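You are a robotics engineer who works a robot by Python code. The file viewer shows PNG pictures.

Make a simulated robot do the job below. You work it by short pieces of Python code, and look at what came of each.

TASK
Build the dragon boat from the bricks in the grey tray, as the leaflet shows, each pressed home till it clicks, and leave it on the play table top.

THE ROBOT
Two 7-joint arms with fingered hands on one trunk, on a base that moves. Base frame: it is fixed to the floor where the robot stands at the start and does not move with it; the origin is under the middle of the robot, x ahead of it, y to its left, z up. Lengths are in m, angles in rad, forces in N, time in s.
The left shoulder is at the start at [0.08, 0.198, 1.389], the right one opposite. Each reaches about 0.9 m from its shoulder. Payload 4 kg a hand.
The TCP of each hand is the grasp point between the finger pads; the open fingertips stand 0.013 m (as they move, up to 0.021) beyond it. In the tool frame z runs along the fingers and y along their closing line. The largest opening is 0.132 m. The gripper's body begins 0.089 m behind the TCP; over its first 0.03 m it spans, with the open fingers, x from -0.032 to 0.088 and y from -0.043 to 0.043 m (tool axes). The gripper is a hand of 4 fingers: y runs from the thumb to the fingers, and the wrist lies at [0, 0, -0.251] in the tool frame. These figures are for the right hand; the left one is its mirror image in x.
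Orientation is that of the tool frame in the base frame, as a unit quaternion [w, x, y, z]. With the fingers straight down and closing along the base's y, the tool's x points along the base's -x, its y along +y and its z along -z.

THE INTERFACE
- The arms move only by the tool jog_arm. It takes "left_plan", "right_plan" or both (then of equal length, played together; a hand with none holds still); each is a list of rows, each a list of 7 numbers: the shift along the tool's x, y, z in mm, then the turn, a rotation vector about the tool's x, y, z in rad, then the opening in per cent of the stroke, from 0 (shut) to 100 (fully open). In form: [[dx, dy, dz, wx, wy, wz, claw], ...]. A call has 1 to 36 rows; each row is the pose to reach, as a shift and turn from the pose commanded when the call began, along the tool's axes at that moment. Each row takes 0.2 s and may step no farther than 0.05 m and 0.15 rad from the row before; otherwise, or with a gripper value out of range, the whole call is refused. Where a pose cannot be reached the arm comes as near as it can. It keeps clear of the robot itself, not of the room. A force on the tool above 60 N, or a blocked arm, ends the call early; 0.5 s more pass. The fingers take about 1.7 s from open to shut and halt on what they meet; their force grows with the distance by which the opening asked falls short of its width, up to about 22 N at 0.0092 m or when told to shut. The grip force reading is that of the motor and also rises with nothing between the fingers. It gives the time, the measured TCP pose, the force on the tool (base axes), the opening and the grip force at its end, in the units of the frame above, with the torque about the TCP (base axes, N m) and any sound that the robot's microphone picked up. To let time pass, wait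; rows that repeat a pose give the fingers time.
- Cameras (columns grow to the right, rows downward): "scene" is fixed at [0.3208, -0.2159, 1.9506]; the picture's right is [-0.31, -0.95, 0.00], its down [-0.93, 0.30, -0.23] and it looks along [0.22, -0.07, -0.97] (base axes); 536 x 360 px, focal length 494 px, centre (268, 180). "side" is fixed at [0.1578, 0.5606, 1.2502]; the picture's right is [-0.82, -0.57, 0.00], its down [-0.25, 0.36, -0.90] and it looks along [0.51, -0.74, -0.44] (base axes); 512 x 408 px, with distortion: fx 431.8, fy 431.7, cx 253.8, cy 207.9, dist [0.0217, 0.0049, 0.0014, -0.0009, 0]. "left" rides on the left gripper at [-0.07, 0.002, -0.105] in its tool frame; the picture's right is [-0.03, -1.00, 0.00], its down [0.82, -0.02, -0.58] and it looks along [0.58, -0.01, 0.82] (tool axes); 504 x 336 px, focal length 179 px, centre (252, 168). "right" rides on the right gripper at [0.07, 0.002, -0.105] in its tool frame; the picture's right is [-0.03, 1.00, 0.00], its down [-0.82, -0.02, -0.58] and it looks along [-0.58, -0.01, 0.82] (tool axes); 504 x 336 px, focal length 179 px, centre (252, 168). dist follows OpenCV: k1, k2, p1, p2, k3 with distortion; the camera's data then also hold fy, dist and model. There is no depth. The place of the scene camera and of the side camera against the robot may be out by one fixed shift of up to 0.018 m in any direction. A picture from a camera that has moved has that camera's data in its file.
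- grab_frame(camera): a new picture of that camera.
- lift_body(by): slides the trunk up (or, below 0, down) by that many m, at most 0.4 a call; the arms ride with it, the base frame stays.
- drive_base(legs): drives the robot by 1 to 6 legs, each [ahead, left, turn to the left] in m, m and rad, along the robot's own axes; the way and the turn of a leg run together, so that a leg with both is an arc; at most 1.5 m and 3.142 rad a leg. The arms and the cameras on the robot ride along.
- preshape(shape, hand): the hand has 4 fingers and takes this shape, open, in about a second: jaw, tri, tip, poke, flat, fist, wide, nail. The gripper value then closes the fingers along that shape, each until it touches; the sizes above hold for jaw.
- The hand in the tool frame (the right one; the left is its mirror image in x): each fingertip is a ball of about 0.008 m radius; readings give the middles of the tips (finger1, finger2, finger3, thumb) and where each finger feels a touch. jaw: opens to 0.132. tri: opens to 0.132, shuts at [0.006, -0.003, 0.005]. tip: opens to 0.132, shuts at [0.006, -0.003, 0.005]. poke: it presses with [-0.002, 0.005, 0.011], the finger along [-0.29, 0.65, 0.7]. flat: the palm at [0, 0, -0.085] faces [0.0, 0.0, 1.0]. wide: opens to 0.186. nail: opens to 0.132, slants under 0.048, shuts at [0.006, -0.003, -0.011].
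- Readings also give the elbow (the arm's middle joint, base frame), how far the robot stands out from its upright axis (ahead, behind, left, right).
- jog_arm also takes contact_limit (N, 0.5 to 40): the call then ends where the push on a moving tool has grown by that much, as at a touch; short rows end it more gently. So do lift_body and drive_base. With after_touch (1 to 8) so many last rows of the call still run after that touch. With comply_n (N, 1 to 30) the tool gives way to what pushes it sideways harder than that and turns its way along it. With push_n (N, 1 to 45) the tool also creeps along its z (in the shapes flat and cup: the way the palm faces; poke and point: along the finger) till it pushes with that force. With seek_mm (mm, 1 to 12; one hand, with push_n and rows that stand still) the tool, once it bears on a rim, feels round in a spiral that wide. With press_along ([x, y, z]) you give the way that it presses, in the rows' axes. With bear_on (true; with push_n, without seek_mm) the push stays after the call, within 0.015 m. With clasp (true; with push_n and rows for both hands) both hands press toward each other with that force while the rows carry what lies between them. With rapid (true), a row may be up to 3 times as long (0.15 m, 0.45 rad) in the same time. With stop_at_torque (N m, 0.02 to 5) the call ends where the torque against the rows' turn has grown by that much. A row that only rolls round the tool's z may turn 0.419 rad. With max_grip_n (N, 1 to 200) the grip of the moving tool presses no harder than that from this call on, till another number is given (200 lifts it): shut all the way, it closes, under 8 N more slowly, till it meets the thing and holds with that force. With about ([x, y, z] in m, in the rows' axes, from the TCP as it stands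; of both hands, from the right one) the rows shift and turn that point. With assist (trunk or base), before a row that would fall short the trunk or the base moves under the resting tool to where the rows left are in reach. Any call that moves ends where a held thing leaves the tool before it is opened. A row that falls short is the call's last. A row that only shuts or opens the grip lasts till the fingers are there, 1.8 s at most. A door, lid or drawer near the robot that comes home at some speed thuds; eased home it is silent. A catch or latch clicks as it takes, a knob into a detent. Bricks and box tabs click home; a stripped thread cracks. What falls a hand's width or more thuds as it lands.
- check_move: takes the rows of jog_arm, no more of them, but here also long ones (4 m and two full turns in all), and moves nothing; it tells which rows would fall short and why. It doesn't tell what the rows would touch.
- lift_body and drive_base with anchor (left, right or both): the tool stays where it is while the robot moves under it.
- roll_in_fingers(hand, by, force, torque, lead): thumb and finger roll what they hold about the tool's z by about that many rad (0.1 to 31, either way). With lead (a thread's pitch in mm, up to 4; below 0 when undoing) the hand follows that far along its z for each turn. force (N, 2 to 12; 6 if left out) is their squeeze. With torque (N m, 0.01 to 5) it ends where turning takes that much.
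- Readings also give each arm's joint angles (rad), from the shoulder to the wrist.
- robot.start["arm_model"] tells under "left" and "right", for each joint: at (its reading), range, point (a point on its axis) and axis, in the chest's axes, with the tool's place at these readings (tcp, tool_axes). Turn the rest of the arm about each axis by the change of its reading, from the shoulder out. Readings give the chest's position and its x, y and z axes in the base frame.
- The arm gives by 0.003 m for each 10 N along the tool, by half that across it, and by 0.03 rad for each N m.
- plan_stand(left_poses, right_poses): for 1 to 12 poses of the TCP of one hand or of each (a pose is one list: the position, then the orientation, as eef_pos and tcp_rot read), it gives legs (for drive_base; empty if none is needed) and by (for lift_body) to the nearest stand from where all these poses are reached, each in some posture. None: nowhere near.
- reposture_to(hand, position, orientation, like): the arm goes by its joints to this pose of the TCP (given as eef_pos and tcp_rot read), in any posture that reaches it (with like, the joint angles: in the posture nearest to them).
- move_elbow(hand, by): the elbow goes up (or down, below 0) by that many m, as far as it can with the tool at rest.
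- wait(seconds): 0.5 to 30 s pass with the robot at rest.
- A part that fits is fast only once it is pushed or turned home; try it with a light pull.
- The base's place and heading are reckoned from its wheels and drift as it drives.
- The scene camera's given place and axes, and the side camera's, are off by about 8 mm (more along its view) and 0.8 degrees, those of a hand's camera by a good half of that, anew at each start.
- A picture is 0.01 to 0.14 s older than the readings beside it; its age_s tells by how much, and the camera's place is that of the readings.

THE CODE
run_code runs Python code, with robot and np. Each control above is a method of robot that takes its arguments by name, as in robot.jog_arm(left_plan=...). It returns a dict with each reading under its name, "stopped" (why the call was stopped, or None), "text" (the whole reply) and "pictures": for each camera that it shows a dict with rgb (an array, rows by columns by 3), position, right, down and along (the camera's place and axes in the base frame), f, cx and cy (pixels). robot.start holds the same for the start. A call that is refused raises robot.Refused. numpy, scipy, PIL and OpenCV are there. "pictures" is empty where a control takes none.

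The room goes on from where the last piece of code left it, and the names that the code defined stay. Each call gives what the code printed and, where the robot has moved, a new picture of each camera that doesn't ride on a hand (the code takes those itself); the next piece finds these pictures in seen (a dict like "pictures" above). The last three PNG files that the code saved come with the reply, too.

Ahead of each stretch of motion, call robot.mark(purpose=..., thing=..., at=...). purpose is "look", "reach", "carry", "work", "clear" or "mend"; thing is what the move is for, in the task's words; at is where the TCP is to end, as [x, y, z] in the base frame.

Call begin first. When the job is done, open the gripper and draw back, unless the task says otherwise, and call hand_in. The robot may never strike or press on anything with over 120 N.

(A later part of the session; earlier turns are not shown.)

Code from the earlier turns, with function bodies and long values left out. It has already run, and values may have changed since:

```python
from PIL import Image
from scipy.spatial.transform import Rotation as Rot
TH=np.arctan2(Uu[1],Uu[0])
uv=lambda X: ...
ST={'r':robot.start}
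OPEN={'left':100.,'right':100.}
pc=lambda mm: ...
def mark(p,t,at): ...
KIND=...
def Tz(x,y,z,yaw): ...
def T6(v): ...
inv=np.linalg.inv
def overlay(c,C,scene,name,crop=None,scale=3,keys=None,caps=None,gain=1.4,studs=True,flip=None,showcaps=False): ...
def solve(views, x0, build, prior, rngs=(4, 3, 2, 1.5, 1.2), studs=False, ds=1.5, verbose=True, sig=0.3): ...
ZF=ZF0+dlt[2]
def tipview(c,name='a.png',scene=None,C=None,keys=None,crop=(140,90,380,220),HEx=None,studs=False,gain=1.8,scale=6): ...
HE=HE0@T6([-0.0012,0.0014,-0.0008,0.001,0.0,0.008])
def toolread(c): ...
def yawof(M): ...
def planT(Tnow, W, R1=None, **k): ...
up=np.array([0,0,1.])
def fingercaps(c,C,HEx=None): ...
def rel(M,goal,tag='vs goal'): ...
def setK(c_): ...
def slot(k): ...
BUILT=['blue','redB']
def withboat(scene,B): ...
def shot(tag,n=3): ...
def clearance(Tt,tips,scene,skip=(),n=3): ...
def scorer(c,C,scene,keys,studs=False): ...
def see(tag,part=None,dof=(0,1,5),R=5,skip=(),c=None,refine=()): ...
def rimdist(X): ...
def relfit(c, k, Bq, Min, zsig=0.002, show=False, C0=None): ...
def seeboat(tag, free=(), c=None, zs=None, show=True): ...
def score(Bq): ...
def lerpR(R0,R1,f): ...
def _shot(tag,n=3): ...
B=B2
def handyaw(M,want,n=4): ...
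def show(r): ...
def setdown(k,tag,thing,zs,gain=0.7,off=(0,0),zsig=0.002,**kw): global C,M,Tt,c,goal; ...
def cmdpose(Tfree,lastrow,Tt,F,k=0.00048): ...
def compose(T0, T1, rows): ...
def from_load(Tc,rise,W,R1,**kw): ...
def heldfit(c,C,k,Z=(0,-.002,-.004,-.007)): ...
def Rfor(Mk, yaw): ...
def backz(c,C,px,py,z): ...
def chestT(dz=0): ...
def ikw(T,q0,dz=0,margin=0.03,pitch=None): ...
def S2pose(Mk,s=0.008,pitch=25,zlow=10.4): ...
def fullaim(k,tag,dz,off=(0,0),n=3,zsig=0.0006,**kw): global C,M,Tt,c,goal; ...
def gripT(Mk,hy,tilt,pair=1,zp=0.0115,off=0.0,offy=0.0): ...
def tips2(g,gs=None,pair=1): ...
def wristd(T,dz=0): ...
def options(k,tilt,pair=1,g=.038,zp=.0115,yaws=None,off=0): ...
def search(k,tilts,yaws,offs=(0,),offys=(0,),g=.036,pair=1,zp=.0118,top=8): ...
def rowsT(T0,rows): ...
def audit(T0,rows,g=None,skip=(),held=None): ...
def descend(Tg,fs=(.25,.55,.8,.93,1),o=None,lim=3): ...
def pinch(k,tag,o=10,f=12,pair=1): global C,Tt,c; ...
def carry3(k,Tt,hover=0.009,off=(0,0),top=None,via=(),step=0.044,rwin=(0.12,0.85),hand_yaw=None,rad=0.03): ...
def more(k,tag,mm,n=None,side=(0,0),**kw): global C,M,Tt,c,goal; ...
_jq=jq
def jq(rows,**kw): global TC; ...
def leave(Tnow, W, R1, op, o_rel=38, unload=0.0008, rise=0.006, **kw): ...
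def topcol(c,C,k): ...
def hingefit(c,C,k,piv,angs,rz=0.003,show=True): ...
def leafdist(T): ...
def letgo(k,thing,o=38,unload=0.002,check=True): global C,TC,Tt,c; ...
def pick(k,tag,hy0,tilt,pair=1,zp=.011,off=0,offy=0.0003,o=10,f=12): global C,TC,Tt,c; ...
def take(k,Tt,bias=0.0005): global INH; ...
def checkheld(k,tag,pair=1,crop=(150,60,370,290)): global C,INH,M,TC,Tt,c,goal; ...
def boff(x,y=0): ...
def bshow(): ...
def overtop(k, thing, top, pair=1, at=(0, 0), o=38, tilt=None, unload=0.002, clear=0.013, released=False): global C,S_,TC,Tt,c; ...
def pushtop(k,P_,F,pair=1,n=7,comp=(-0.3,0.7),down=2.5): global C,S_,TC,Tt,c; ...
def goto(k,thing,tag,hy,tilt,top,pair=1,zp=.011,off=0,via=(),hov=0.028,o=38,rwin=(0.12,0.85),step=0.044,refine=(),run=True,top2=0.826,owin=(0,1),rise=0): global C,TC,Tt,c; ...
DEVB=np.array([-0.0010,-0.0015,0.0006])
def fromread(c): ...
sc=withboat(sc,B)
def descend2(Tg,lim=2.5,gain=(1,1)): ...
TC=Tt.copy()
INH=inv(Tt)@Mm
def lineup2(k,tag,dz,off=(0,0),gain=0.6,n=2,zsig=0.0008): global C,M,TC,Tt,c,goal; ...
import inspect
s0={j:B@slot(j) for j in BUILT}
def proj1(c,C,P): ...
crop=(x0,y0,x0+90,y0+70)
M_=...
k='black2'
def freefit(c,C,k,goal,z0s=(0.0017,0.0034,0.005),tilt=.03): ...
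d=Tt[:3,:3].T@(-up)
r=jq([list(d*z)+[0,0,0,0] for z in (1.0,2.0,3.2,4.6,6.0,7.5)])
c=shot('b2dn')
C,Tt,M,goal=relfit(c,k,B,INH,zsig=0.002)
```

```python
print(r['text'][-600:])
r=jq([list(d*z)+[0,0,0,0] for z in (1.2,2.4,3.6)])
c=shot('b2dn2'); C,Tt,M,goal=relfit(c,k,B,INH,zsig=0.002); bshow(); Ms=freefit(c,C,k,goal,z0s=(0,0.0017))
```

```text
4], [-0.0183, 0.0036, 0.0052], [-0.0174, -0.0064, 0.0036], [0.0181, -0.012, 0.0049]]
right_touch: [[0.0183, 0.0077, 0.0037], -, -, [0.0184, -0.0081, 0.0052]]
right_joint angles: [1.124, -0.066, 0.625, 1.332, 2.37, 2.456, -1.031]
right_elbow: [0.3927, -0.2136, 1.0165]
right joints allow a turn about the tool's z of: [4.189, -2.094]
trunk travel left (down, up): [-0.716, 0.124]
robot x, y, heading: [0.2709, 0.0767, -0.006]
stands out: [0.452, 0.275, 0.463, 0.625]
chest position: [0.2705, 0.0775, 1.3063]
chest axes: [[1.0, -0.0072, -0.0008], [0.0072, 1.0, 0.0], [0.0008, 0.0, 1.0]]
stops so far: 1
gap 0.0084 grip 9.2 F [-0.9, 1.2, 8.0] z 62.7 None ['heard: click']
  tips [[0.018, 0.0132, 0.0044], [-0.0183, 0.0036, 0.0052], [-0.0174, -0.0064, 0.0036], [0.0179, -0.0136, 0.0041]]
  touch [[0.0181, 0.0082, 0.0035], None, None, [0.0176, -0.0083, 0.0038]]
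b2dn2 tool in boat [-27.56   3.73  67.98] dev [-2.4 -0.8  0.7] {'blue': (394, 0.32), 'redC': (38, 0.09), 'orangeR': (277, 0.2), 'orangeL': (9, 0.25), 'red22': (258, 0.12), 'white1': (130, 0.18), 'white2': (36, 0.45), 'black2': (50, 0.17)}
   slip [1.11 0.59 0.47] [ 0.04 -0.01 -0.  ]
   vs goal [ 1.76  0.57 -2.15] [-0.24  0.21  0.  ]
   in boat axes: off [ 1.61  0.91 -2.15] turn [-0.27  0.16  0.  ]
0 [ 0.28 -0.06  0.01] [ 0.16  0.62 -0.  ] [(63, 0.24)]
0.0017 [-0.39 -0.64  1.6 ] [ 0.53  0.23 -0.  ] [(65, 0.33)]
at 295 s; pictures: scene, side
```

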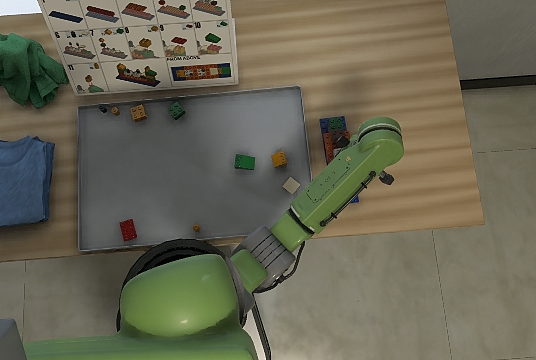

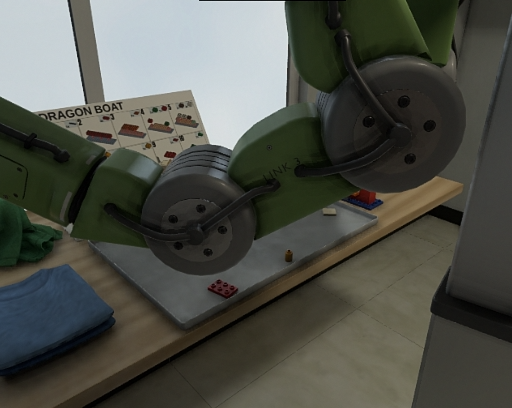

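```python
BUILT.append('black2'); sc=withboat(sc,B)
S_=letgo('black2','black round brick',o=23,unload=0.0005)
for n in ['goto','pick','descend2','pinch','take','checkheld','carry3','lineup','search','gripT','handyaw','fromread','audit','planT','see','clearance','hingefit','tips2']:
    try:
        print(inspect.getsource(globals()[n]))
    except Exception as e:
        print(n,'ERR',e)
```

```text
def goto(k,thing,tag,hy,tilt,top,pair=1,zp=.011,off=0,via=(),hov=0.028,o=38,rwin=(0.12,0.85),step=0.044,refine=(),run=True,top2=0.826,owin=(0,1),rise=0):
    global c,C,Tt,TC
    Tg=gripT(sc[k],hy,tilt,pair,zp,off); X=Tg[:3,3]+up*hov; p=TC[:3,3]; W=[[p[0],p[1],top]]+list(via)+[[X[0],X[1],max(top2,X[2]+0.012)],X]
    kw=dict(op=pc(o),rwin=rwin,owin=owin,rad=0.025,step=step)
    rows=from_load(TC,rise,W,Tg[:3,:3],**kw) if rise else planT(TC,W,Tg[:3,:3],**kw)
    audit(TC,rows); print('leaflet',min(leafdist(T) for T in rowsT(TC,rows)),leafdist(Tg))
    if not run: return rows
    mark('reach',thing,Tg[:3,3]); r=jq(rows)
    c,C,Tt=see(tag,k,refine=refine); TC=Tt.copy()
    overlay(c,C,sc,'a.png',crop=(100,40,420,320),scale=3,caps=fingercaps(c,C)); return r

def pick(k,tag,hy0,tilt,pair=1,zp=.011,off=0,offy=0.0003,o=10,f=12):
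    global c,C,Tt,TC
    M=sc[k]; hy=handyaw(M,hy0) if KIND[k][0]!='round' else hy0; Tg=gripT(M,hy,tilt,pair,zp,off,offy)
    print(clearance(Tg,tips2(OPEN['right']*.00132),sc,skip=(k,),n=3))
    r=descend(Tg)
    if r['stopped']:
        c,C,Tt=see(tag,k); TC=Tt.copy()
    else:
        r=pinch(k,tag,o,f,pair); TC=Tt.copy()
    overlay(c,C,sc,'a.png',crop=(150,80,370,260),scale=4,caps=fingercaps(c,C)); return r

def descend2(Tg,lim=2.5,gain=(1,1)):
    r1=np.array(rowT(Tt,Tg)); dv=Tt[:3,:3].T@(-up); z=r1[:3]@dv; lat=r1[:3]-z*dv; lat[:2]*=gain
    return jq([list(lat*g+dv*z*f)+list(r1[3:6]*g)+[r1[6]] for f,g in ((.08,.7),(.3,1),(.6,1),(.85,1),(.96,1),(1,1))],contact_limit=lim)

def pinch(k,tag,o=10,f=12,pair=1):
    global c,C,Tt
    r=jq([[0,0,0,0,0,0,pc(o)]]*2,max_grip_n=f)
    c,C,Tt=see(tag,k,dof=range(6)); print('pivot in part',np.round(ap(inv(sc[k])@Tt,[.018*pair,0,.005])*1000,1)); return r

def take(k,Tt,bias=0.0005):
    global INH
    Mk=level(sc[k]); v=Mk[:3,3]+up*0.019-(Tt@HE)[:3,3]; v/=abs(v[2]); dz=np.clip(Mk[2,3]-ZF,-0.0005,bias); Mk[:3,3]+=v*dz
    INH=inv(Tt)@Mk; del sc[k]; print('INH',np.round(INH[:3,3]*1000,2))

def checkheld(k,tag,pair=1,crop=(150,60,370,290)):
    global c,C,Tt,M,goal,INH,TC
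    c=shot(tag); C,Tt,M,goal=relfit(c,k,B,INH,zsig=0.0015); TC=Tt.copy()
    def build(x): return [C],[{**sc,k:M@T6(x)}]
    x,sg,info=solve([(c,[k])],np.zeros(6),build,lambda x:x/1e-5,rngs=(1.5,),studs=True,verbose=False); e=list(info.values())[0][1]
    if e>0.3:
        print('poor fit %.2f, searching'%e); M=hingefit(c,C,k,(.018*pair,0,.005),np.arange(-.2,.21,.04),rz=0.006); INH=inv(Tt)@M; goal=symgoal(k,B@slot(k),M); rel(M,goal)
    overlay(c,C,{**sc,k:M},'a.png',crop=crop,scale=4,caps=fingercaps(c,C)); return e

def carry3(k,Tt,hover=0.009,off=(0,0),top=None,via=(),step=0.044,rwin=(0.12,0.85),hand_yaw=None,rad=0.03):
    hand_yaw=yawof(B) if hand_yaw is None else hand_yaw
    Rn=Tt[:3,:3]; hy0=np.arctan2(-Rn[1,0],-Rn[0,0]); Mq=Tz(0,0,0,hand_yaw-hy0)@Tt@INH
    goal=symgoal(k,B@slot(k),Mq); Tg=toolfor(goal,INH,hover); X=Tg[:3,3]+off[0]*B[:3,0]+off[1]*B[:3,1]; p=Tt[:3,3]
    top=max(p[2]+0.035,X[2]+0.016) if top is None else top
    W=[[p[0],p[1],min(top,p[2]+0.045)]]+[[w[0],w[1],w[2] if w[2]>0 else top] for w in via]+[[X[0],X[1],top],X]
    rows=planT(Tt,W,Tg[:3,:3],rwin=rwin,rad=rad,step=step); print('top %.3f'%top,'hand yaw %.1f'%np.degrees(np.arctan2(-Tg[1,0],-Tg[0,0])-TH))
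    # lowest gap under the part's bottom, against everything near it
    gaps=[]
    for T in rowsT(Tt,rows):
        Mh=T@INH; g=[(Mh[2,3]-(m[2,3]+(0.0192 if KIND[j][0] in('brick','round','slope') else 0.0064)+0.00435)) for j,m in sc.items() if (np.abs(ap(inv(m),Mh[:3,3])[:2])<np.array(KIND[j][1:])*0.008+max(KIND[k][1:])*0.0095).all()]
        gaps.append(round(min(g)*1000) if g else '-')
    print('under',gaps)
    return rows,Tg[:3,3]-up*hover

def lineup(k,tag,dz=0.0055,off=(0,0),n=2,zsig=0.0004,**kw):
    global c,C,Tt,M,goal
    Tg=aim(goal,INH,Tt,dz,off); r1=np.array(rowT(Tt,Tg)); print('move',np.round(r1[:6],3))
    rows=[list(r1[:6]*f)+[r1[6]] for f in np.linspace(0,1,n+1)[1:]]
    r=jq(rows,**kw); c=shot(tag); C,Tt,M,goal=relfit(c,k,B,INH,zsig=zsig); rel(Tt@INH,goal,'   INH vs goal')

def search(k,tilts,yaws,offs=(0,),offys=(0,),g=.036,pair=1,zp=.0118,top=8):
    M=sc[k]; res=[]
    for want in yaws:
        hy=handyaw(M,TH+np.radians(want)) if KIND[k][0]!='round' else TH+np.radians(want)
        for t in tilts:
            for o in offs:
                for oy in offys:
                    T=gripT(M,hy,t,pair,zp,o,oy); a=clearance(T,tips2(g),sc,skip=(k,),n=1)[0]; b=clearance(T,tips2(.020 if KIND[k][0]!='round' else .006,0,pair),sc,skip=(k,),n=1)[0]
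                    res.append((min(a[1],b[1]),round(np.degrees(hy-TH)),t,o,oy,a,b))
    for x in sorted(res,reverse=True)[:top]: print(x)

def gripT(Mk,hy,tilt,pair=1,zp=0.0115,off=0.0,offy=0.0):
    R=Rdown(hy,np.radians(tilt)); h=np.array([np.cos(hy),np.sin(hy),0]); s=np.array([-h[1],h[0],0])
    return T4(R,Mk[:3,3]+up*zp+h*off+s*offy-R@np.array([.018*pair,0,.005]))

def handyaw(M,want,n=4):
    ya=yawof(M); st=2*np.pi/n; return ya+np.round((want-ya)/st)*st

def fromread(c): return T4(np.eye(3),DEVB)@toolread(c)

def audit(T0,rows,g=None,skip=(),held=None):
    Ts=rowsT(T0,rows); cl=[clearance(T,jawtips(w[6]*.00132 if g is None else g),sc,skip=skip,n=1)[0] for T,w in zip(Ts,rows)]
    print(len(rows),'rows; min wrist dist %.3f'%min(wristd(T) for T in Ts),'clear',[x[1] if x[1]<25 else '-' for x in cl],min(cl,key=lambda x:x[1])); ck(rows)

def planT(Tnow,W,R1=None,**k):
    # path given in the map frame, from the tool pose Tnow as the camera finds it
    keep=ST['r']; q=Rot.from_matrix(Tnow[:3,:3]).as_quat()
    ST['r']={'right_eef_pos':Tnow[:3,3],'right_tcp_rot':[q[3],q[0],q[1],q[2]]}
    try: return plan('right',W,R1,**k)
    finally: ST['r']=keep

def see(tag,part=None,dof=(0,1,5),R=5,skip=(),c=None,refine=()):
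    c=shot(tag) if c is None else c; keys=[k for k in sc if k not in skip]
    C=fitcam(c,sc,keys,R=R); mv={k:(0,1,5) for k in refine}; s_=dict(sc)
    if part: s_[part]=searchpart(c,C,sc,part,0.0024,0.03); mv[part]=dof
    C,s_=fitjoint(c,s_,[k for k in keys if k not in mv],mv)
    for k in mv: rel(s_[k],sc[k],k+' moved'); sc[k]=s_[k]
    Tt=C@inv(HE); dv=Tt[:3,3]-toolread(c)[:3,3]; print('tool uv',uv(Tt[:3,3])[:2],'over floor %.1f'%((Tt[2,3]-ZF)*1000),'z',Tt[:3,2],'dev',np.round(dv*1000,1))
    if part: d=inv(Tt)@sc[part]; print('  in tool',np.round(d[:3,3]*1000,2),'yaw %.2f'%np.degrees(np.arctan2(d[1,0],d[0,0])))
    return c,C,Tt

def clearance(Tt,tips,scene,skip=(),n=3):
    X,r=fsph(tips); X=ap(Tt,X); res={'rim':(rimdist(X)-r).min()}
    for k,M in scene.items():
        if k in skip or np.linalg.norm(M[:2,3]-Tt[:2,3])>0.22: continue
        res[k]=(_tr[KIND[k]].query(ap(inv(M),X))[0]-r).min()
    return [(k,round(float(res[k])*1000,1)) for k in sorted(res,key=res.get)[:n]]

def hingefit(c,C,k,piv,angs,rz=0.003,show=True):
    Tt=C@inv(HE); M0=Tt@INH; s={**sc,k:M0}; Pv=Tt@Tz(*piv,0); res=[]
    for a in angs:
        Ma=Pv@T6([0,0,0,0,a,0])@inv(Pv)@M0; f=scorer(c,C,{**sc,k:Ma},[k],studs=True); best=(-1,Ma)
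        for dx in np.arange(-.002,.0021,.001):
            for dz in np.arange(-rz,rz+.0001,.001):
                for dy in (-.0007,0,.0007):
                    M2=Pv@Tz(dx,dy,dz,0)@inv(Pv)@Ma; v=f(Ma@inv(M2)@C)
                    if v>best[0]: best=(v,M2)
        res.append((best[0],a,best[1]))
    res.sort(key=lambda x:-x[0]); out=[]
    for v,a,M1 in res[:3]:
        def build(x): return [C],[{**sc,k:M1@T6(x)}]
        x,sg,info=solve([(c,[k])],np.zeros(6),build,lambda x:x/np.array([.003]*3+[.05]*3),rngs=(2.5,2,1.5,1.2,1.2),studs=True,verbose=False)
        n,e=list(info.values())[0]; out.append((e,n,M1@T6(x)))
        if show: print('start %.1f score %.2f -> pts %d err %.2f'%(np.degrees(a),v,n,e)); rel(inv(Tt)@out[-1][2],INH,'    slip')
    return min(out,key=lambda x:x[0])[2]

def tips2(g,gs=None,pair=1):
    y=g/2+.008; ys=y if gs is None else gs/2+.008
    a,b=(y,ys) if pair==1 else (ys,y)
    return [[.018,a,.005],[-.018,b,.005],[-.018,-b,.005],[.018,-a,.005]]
at 296 s; pictures: scene, side
```

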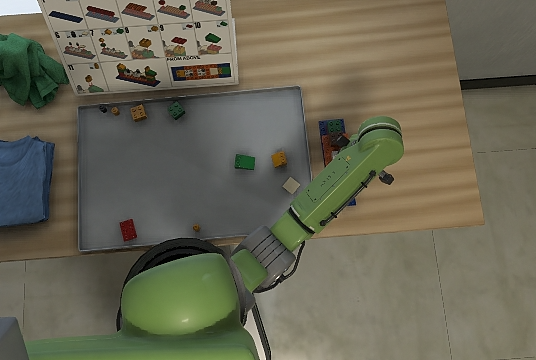

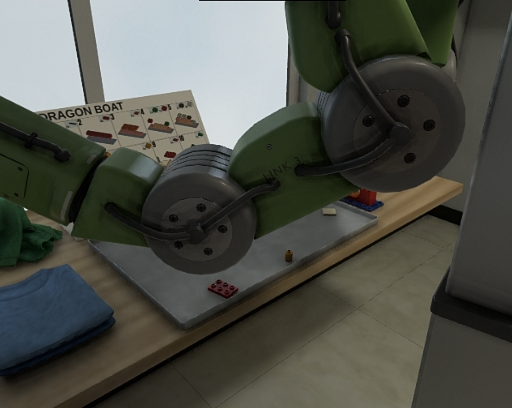

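```python
r=ST['r']; show(r)
c,C,Tt,S_=seeboat('b2free',['black2'],zs=(0,0.0015))
overlay(c,C,sc,'a.png',crop=(130,20,390,300),scale=4,caps=fingercaps(c,C))
im=seen['scene']['rgb']; Image.fromarray(im[100:220,290:400]).resize((880,960),Image.BICUBIC).save('b.png')
```

```text
gap 0.0264 grip 0.0 F [0.6, -0.8, 1.1] z 66.0 None []
  tips [[0.0185, 0.0239, 0.0054], [-0.0179, 0.0188, 0.0048], [-0.0182, -0.0189, 0.0063], [0.0186, -0.0181, 0.0048]]
  touch [[0.0196, 0.0273, 0.011], None, None, None]
b2free tool in boat [-21.35   3.64  69.83] dev [ 3.7 -3.   0.6] {'blue': (157, 0.55), 'redC': (48, 0.18), 'orangeR': (209, 0.45), 'orangeL': (33, 0.63), 'red22': (180, 0.3), 'white1': (85, 0.41), 'white2': (75, 0.35), 'brown': (3, 0.58), 'black2': (50, 0.46)}
   black2 vs slot [1.22 3.15 0.91] [-0.39 -0.36  0.1 ]
at 296 s; pictures: a.png, b.png
```

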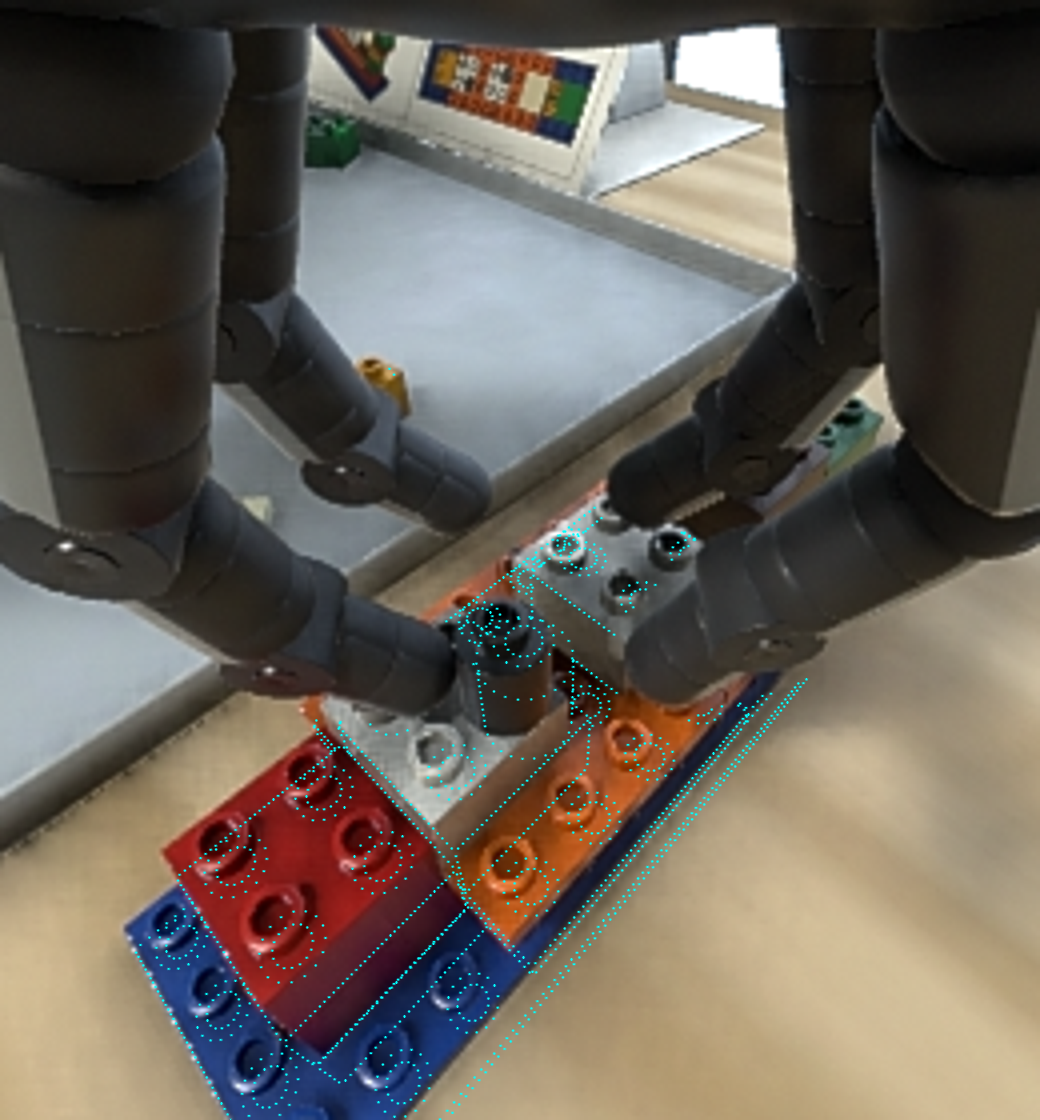

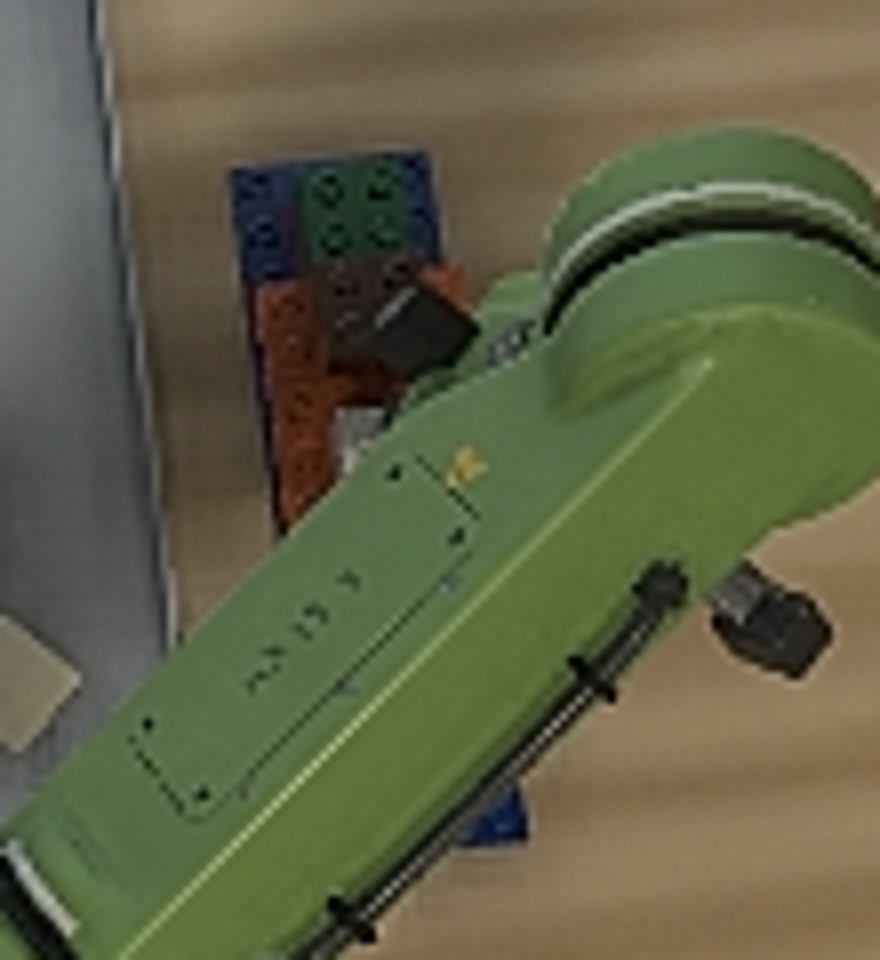

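```python
print(DEVB)
def refitboat(c,dev,R=0.014,yaws=np.radians(np.arange(-4,4.1,1))):
    global B,sc
    setK(c); C=Tz(*dev,0)@toolread(c)@HE; s0={j:B@slot(j) for j in BUILT}
    f=scorer(c,C,s0,BUILT,studs=True); best=(-1,None)
    for a in yaws:
        for dx in np.arange(-R,R+1e-6,.001):
            for dy in np.arange(-R,R+1e-6,.001):
                D=B@Tz(dx,dy,0,a)@inv(B); s=f(inv(D)@C)
                if s>best[0]: best=(s,dx,dy,a)
    print(best); B1=B@Tz(best[1],best[2],0,best[3])
    def build(x):
        Bq=B1@Tz(x[0],x[1],0,x[2]); C2=C@T6(x[3:9]); return [C2],[{j:Bq@slot(j) for j in BUILT}]
    pr=np.array([.005,.005,.05]+[.0005,.0005,.001,.004,.004,.002])
    x,sg,info=solve([(c,BUILT)],np.zeros(9),build,lambda x:x/pr,rngs=(2.5,2,1.5,1.2,1.2),studs=True,verbose=False)
    Bq=B1@Tz(x[0],x[1],0,x[2]); rel(Bq,B,'boat moved'); print({j:(v[0],round(float(v[1]),2)) for (i,j),v in info.items()})
    return Bq,C@T6(x[3:9])
Bq,Cq=refitboat(c,(-0.0018,-0.001,-0.0002))
print(uv(Bq[:3,3]),np.degrees(yawof(Bq)-TH))
overlay(c,Cq,withboat(sc,Bq),'a.png',crop=(130,20,390,300),scale=4,caps=fingercaps(c,Cq))
```

```text
[-0.001  -0.0015  0.0006]
(np.float64(3.5963923038873373), np.float64(-0.006000000000000007), np.float64(0.005999999999999983), np.float64(-0.017453292519943295))
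boat moved [-6.63  5.42  0.  ] [ 0.    0.   -0.83]
{'blue': (395, 0.24), 'redC': (45, 0.15), 'orangeR': (269, 0.17), 'orangeL': (36, 0.37), 'red22': (269, 0.12), 'white1': (145, 0.18), 'white2': (136, 0.2), 'black2': (76, 0.32)}
[ 0.6648 -0.338   0.7612] -0.38656166392365476
at 296 s; pictures: a.png
```

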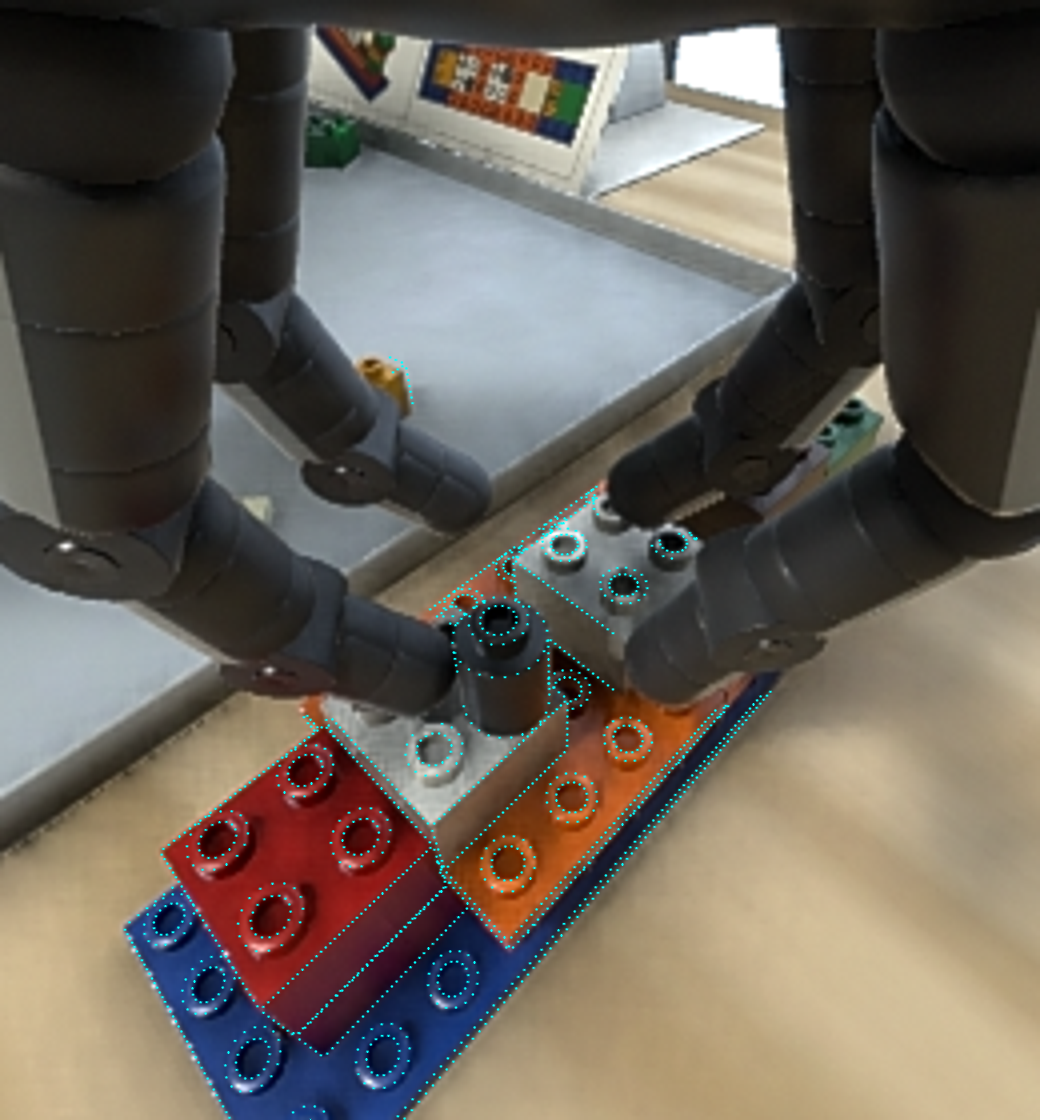

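```python
B=Bq; sc=withboat(sc,B); C=Cq; Tt=C@inv(HE); TC=Tt.copy()
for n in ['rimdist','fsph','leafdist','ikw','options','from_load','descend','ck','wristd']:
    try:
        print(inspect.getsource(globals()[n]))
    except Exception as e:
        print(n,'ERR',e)
print(uv(sc['black1'][:3,3]),uv(sc['yround1'][:3,3]),uv(sc['yellow'][:3,3]))
print(rimdist(np.array([sc['black1'][:3,3]+up*0.01,sc['yround1'][:3,3]+up*0.01])))
```

```text
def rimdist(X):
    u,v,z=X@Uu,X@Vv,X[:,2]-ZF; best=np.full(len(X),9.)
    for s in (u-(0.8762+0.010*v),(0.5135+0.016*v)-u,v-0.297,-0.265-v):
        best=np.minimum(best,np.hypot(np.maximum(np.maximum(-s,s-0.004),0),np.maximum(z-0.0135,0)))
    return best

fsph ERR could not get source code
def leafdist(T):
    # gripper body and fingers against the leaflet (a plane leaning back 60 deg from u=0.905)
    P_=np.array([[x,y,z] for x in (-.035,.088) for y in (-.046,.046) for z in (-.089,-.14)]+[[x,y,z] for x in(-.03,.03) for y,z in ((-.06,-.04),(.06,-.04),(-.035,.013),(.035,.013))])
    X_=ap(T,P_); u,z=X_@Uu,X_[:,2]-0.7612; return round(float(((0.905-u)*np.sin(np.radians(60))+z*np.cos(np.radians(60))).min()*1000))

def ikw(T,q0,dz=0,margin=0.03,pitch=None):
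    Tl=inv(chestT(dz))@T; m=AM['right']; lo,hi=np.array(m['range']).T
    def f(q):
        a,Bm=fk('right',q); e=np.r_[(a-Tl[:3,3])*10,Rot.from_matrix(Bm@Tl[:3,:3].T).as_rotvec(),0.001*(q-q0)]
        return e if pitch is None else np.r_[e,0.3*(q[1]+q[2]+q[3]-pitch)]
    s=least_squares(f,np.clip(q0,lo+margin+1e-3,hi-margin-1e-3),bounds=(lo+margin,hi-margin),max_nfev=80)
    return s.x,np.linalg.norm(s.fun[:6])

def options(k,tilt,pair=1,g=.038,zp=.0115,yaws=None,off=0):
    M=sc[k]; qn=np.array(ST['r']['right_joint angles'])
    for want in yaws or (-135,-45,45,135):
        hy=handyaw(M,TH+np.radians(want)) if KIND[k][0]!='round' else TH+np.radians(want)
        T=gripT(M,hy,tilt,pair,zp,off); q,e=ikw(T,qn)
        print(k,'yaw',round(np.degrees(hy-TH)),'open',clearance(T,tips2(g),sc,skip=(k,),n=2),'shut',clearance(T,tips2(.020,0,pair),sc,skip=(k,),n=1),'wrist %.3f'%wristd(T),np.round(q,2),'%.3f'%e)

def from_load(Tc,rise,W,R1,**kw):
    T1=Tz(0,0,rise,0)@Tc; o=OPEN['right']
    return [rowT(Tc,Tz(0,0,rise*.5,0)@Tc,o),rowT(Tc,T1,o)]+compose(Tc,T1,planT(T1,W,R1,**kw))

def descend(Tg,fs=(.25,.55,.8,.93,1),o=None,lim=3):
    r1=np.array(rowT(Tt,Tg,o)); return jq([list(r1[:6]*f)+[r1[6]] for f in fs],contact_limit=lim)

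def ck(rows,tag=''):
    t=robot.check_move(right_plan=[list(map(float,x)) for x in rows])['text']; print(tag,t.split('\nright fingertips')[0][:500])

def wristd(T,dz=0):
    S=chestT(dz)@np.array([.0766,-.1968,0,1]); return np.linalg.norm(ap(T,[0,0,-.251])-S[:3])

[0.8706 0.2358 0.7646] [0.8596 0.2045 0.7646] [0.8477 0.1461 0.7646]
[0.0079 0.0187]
at 296 s; pictures: none, as the robot has not moved
```

```python
k='black1'; qn=np.array(ST['r']['right_joint angles'])
res=[]
for pair in (1,-1):
  for yaw in (-20,-10,-5,0,5,10,20):
    for tilt in (-20,-10,0,10,20,30):
      for zp in (.012,.014):
        for oy in (0,.001):
          T=gripT(sc[k],TH+np.radians(yaw),tilt,pair,zp,-0.0003,oy)
          a=clearance(T,tips2(.020),sc,skip=(k,),n=2); b=clearance(T,tips2(.013,0,pair),sc,skip=(k,),n=1)[0]
          res.append((min(a[0][1],b[1]),pair,yaw,tilt,zp,oy,a,b,leafdist(T)))
for x in sorted(res,reverse=True)[:25]: print(x)
for pair,tilt in ((1,10),(1,20),(-1,0),(-1,10)):
    T=gripT(sc[k],TH,tilt,pair,.013)
    for dz in (0,-.04,-.08): 
        q,e=ikw(T,qn,dz); print(pair,tilt,dz,np.round(q,2),round(e,3),round(wristd(T,dz),3))
```

```text
(-1.1, 1, 0, -10, 0.014, 0.001, [('yround1', -1.1), ('rim', -0.7)], ('rim', -0.7), -9)
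(-1.2, 1, 0, -20, 0.014, 0.001, [('rim', -1.2), ('yround1', -0.3)], ('rim', -1.2), -10)
(-1.2, 1, 0, -20, 0.014, 0, [('rim', -1.2), ('yround1', -0.8)], ('rim', -1.2), -10)
(-1.7, 1, 0, -10, 0.014, 0, [('yround1', -1.7), ('rim', -0.7)], ('rim', -0.7), -9)
(-1.7, 1, 0, -10, 0.012, 0.001, [('yround1', -1.7), ('rim', -1.3)], ('rim', -1.3), -10)
(-2.0, 1, 5, 10, 0.014, 0.001, [('rim', -2.0), ('yround1', -2.0)], ('rim', -1.7), -6)
(-2.0, 1, 5, 0, 0.014, 0.001, [('rim', -2.0), ('yround1', -0.7)], ('rim', -1.7), -9)
(-2.0, 1, 0, -20, 0.012, 0.001, [('rim', -2.0), ('yround1', -0.5)], ('rim', -2.0), -11)
(-2.0, 1, 0, -20, 0.012, 0, [('rim', -2.0), ('yround1', -1.1)], ('rim', -2.0), -11)
(-2.1, 1, 5, 0, 0.014, 0, [('rim', -2.1), ('yround1', -1.0)], ('rim', -1.8), -9)
(-2.1, 1, 5, -10, 0.014, 0.001, [('rim', -2.1), ('yround1', 0.4)], ('rim', -1.9), -12)
(-2.1, 1, 0, 0, 0.014, 0.001, [('yround1', -2.1), ('rim', -0.5)], ('rim', -0.5), -7)
(-2.2, 1, 5, -10, 0.014, 0, [('rim', -2.2), ('yround1', -0.0)], ('rim', -1.9), -12)
(-2.3, 1, 0, -10, 0.012, 0, [('yround1', -2.3), ('rim', -1.3)], ('rim', -1.3), -10)
(-2.4, 1, 5, 10, 0.014, 0, [('yround1', -2.4), ('rim', -2.1)], ('rim', -1.8), -6)
(-2.4, 1, 5, 0, 0.012, 0.001, [('rim', -2.4), ('yround1', -1.5)], ('rim', -2.1), -10)
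(-2.4, 1, -5, -10, 0.014, 0.001, [('yround1', -2.4), ('rim', -2.2)], ('rim', -2.0), -12)
(-2.4, -1, 5, -10, 0.014, 0.001, [('rim', -2.4), ('yround1', -1.4)], ('rim', -2.1), 22)
(-2.4, -1, 0, -20, 0.014, 0.001, [('yround1', -2.4), ('rim', -1.3)], ('yround1', -1.4), 26)
(-2.5, 1, 5, 0, 0.012, 0, [('rim', -2.5), ('yround1', -1.9)], ('rim', -2.2), -10)
(-2.5, 1, -5, -20, 0.014, 0, [('rim', -2.5), ('yround1', -2.4)], ('rim', -2.3), -12)
(-2.5, -1, 5, -10, 0.014, 0, [('rim', -2.5), ('yround1', -1.6)], ('rim', -2.2), 22)
(-2.6, 1, 5, -20, 0.014, 0.001, [('rim', -2.6), ('yround1', 1.4)], ('rim', -2.4), -12)
(-2.6, 1, 0, 0, 0.014, 0, [('yround1', -2.6), ('rim', -0.6)], ('yround1', -1.2), -7)
(-2.6, 1, -5, -20, 0.014, 0.001, [('rim', -2.6), ('yround1', -1.7)], ('rim', -2.4), -13)
1 10 0 [-0.32  0.71  0.07  0.74  2.56  1.63  1.62] 0.0 0.62
1 10 -0.04 [-0.32  0.66  0.14  0.85  2.48  1.82  1.53] 0.0 0.604
1 10 -0.08 [-0.32  0.65  0.19  0.93  2.4   1.98  1.43] 0.0 0.589
1 20 0 [-0.36  0.5   0.16  0.95  2.49  1.57  1.7 ] 0.0 0.591
1 20 -0.04 [-0.36  0.48  0.21  1.04  2.42  1.73  1.61] 0.0 0.573
1 20 -0.08 [-0.36  0.47  0.26  1.12  2.36  1.88  1.51] 0.0 0.557
-1 0 0 [-0.31  0.77  0.04  0.68  2.58  1.79  1.53] 0.0 0.627
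-1 0 -0.04 [-0.31  0.71  0.12  0.8   2.48  2.    1.43] 0.0 0.61
-1 0 -0.08 [-0.31  0.69  0.17  0.89  2.38  2.18  1.32] 0.0 0.596
-1 10 0 [-0.35  0.53  0.15  0.91  2.51  1.74  1.6 ] 0.0 0.596
-1 10 -0.04 [-0.35  0.51  0.21  1.01  2.43  1.91  1.51] 0.0 0.578
-1 10 -0.08 [-0.35  0.5   0.25  1.08  2.34  2.08  1.41] 0.0 0.563
at 296 s; pictures: none, as the robot has not moved
```

```python
k='tile'; print(KIND[k],uv(sc[k][:3,3]),np.degrees(yawof(sc[k])-TH), KIND['yslope'],uv(sc['yslope'][:3,3]))
for pair in (1,-1):
  for want in (-135,-45,45,135):
    hy=handyaw(sc[k],TH+np.radians(want))
    for tilt in (0,):
        T=gripT(sc[k],hy,tilt,pair,.009); q,e=ikw(T,qn)
        print(pair,round(np.degrees(hy-TH)),tilt,clearance(T,tips2(.042),sc,skip=(k,),n=2),clearance(T,tips2(.030,0,pair),sc,skip=(k,),n=1),round(wristd(T),3),np.round(q,2),round(e,3))
import io
print(robot.start['text'][:200] if 'text' in robot.start else '')
```

```text
('tile', 2, 2) [ 0.6197 -0.2152  0.7646] -45.92405107262343 ('slope', 2, 2) [ 0.6883 -0.1931  0.7646]
1 -136 0 [('rim', -7.6), ('orangeR', 23.3)] [('rim', -0.8)] 0.412 [ 0.65 -1.1   1.63  0.87  2.47  1.5  -2.97] 0.337
1 -46 0 [('rim', -7.6), ('yslope', -5.0)] [('rim', -0.9)] 0.428 [ 0.81 -0.23  0.38  1.69  2.27  2.34  0.91] 0.0
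1 44 0 [('yslope', -2.7), ('rim', 17.0)] [('yslope', -0.2)] 0.418 [ 0.74 -0.35  0.53  1.64  2.31  2.29 -0.57] 0.0
1 134 0 [('rim', 13.5), ('yslope', 18.6)] [('rim', 15.4)] 0.402 [ 0.78 -0.53  0.73  1.57  2.36  2.21 -2.13] 0.0
-1 -136 0 [('yslope', -2.7), ('rim', 12.7)] [('yslope', -0.2)] 0.418 [ 0.58 -1.02  1.63  0.81  2.5   1.56 -2.97] 0.276
-1 -46 0 [('rim', 13.5), ('yslope', 14.5)] [('rim', 15.4)] 0.402 [ 0.78 -0.33  0.37  1.81  2.27  2.34  0.93] 0.0
-1 44 0 [('rim', -6.0), ('orangeR', 27.0)] [('rim', 4.1)] 0.412 [ 0.85 -0.38  0.55  1.65  2.31  2.29 -0.68] 0.0
-1 134 0 [('rim', -7.6), ('yslope', -0.4)] [('rim', -0.9)] 0.428 [ 0.81 -0.41  0.73  1.45  2.36  2.21 -2.16] 0.0
clock: 0.0
left_eef_pos: [0.6302, 0.0822, 1.0597]
left_tcp_rot: [0.0, -0.001, 1.0, -0.001]
left_force: [-0.3, -0.1, -0.1]
left_moment: [-0.01, -0.01, -0.04]
left_finger_gap: 0.1317
left_finger_force:
at 296 s; pictures: none, as the robot has not moved
```

```python
dv=Tt[:3,:3].T@up; ey=np.array([0,1.,0])
mark('clear','black round brick',Tt[:3,3]+up*0.045)
rows=[list(dv*z+ey*y)+[0,0,0,OPEN['right']] for z,y in ((3,0),(9,2),(20,4),(35,5),(45,5))]
r=jq(rows)
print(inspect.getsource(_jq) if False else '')
mark('reach','tile',sc['tile'][:3,3]+up*0.012)
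r=robot.preshape(shape='nail',hand='right'); print(r['text'])
OPEN['right']=100; ST['r']=r
c,C,Tt,S_=seeboat('nailup',['black2'],zs=(0,0.0015)); TC=Tt.copy()
overlay(c,C,sc,'a.png',crop=(60,0,440,336),scale=3)
```

```text
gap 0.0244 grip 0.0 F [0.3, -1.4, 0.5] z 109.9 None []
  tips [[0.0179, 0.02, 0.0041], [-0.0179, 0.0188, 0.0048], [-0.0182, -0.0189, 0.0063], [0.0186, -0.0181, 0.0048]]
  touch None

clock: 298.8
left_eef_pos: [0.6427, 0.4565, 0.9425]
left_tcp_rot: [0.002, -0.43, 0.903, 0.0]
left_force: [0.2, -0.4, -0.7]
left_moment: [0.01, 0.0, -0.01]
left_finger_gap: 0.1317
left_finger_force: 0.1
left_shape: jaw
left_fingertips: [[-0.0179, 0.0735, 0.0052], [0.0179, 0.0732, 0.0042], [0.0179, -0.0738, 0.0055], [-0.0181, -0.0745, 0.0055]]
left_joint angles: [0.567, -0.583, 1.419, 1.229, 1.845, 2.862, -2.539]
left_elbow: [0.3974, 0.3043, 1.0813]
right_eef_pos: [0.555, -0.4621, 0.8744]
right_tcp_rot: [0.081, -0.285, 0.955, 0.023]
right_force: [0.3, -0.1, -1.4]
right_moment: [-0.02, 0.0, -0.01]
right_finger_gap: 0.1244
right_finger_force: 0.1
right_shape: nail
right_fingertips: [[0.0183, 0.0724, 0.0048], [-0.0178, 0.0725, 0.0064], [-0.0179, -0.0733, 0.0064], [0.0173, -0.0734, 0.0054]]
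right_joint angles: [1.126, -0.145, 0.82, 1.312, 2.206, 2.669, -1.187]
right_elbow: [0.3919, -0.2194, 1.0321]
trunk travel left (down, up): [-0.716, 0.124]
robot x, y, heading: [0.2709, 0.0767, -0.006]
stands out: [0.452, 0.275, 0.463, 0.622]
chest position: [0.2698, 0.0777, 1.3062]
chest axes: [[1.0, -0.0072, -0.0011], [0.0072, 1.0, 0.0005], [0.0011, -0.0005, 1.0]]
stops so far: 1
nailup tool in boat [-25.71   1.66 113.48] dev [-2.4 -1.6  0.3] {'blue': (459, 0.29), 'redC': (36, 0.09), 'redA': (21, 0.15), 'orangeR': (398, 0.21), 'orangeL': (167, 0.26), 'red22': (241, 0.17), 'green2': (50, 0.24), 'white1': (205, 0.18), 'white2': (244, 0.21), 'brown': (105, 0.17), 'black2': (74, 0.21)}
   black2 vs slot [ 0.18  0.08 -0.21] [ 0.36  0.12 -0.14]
at 299 s; pictures: scene, side, a.png
```

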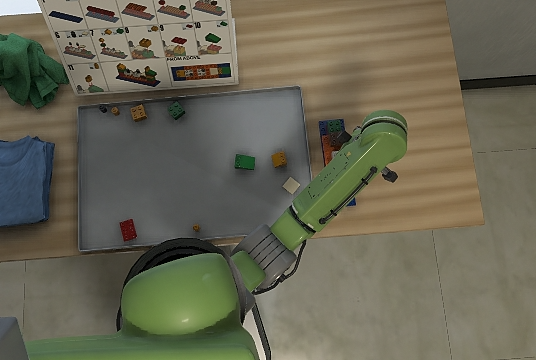

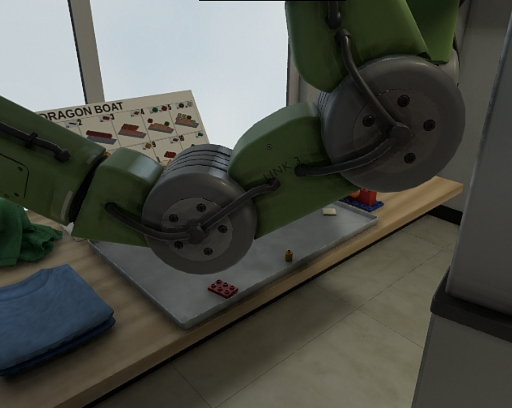

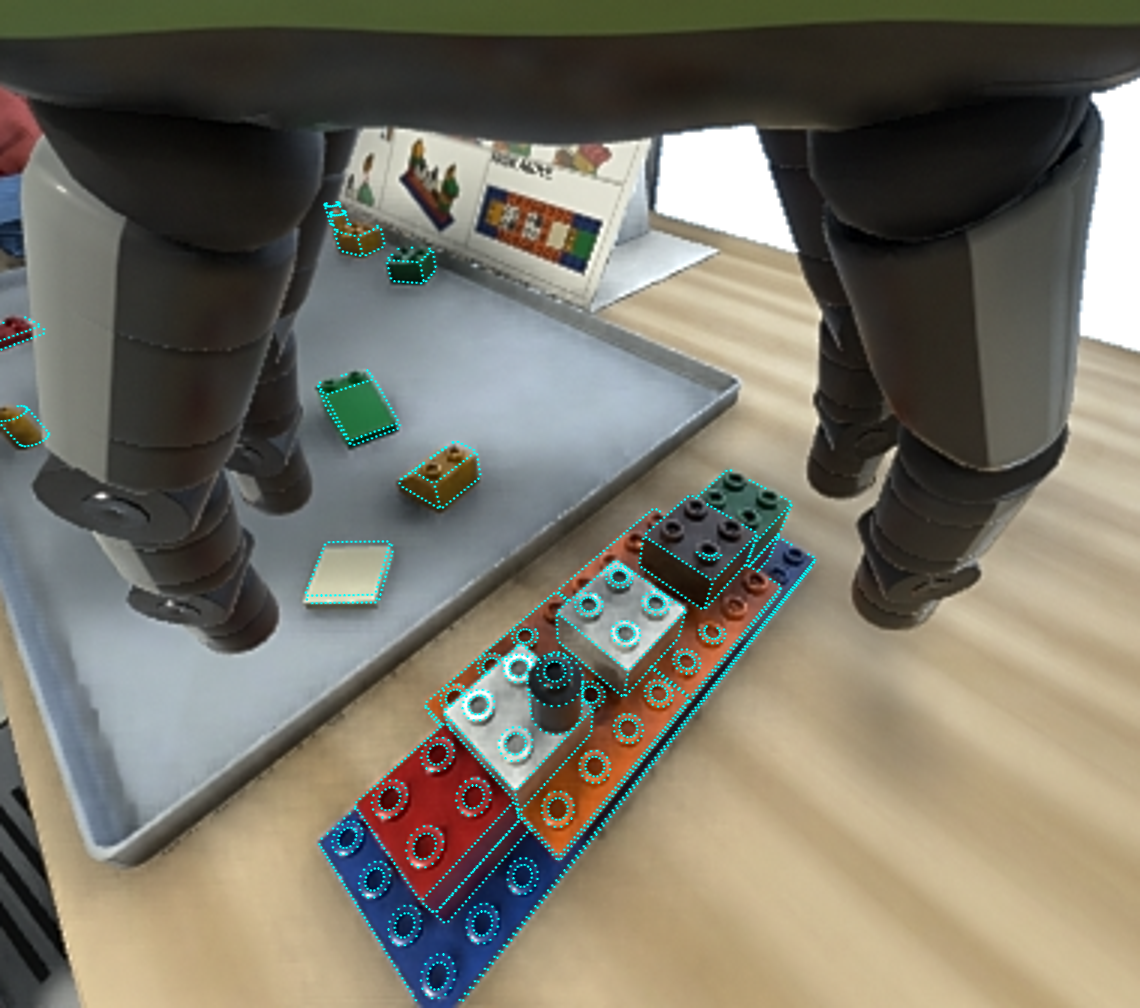

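```python
k='tile'; hy=handyaw(sc[k],TH+np.radians(134))
Tg=gripT(sc[k],hy,0,1,.009); X=Tg[:3,3]+up*0.022; p=TC[:3,3]
print(p[2]-ZF, X[2]-ZF)
W=[[X[0],X[1],p[2]-0.02],X]
rows=planT(TC,W,Tg[:3,:3],op=pc(43),rwin=(0.0,0.85),owin=(0,0.7),rad=0.04,step=0.03)
audit(TC,rows); print(np.round(np.array(rows),2))
```

```text
0.11006799582162685 0.03600000000000003
15 rows; min wrist dist 0.367 clear ['-', '-', '-', '-', '-', '-', '-', '-', '-', '-', '-', '-', '-', 22.0, 19.7] ('tile', 19.7)
 every row is in reach
[[ -1.31   2.24   0.61  -0.     0.    -0.04  93.58]
 [ -5.09   8.68   2.36  -0.01   0.01  -0.15  87.16]
 [-10.87  18.54   5.04  -0.02   0.03  -0.29  80.74]
 [-17.97  30.65   8.32  -0.04   0.04  -0.44  74.31]
 [-25.54  43.56  11.83  -0.05   0.05  -0.58  67.89]
 [-33.13  56.5   15.35  -0.06   0.06  -0.72  61.47]
 [-40.72  69.45  18.87  -0.07   0.07  -0.86  55.05]
 [-48.31  82.4   22.38  -0.08   0.09  -1.    48.63]
 [-55.49  95.07  27.31  -0.1    0.1   -1.14  42.21]
 [-61.06 106.27  36.15  -0.11   0.11  -1.29  35.79]
 [-63.57 113.74  49.19  -0.12   0.12  -1.42  32.58]
 [-62.97 116.58  63.25  -0.13   0.13  -1.52  32.58]
 [-61.16 116.83  74.84  -0.13   0.13  -1.54  32.58]
 [-59.88 116.84  82.4   -0.13   0.13  -1.54  32.58]
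 [-59.43 116.85  85.03  -0.13   0.13  -1.54  32.58]]
at 299 s; pictures: scene, side
```

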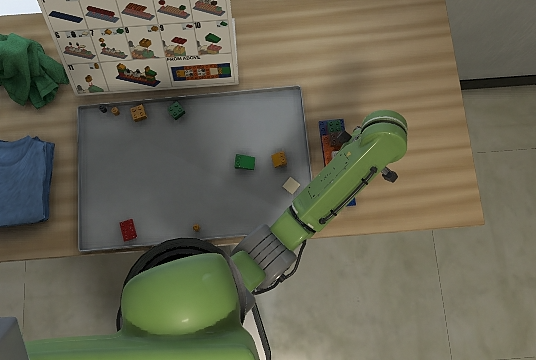

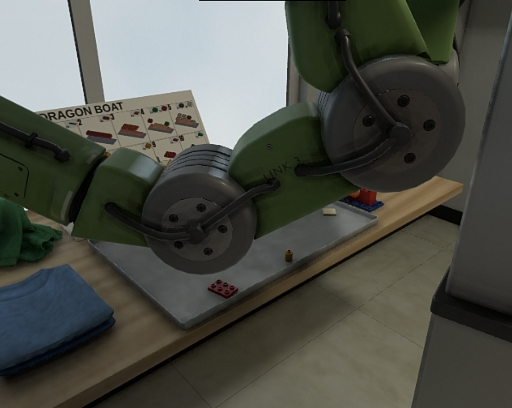

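```python
mark('reach','tile',Tg[:3,3]); r=jq(rows)
c,C,Tt=see('tilehov','tile',refine=('yslope',)); TC=Tt.copy()
overlay(c,C,sc,'a.png',crop=(120,40,400,300),scale=4)
Image.fromarray(np.clip((c['rgb'][60:220,150:360].astype(float)/255)**0.6*255,0,255).astype(np.uint8)[::-1,::-1]).resize((1260,960),Image.BICUBIC).save('b.png')
```

```text
gap 0.0412 grip 0.1 F [-0.1, -0.5, -1.0] z 36.1 None []
  tips [[0.0177, 0.0298, -0.0109], [-0.0181, 0.0293, -0.0111], [-0.018, -0.0283, -0.0112], [0.0177, -0.0294, -0.0111]]
  touch None
pts 882 med|e| 0.157 inl 0.88
yslope moved [-0.69 -0.58  0.  ] [0.   0.   1.09]
tile moved [ 0.54 -3.69  0.  ] [0.   0.   0.35]
tool uv [ 0.6082 -0.2023] over floor 37.0 z [ 0.0065  0.0005 -1.    ] dev [-3.3 -2.9  1.2]
  in tool [17.69  4.57 36.99] yaw -0.50
at 303 s; pictures: scene, side, a.png, b.png
```

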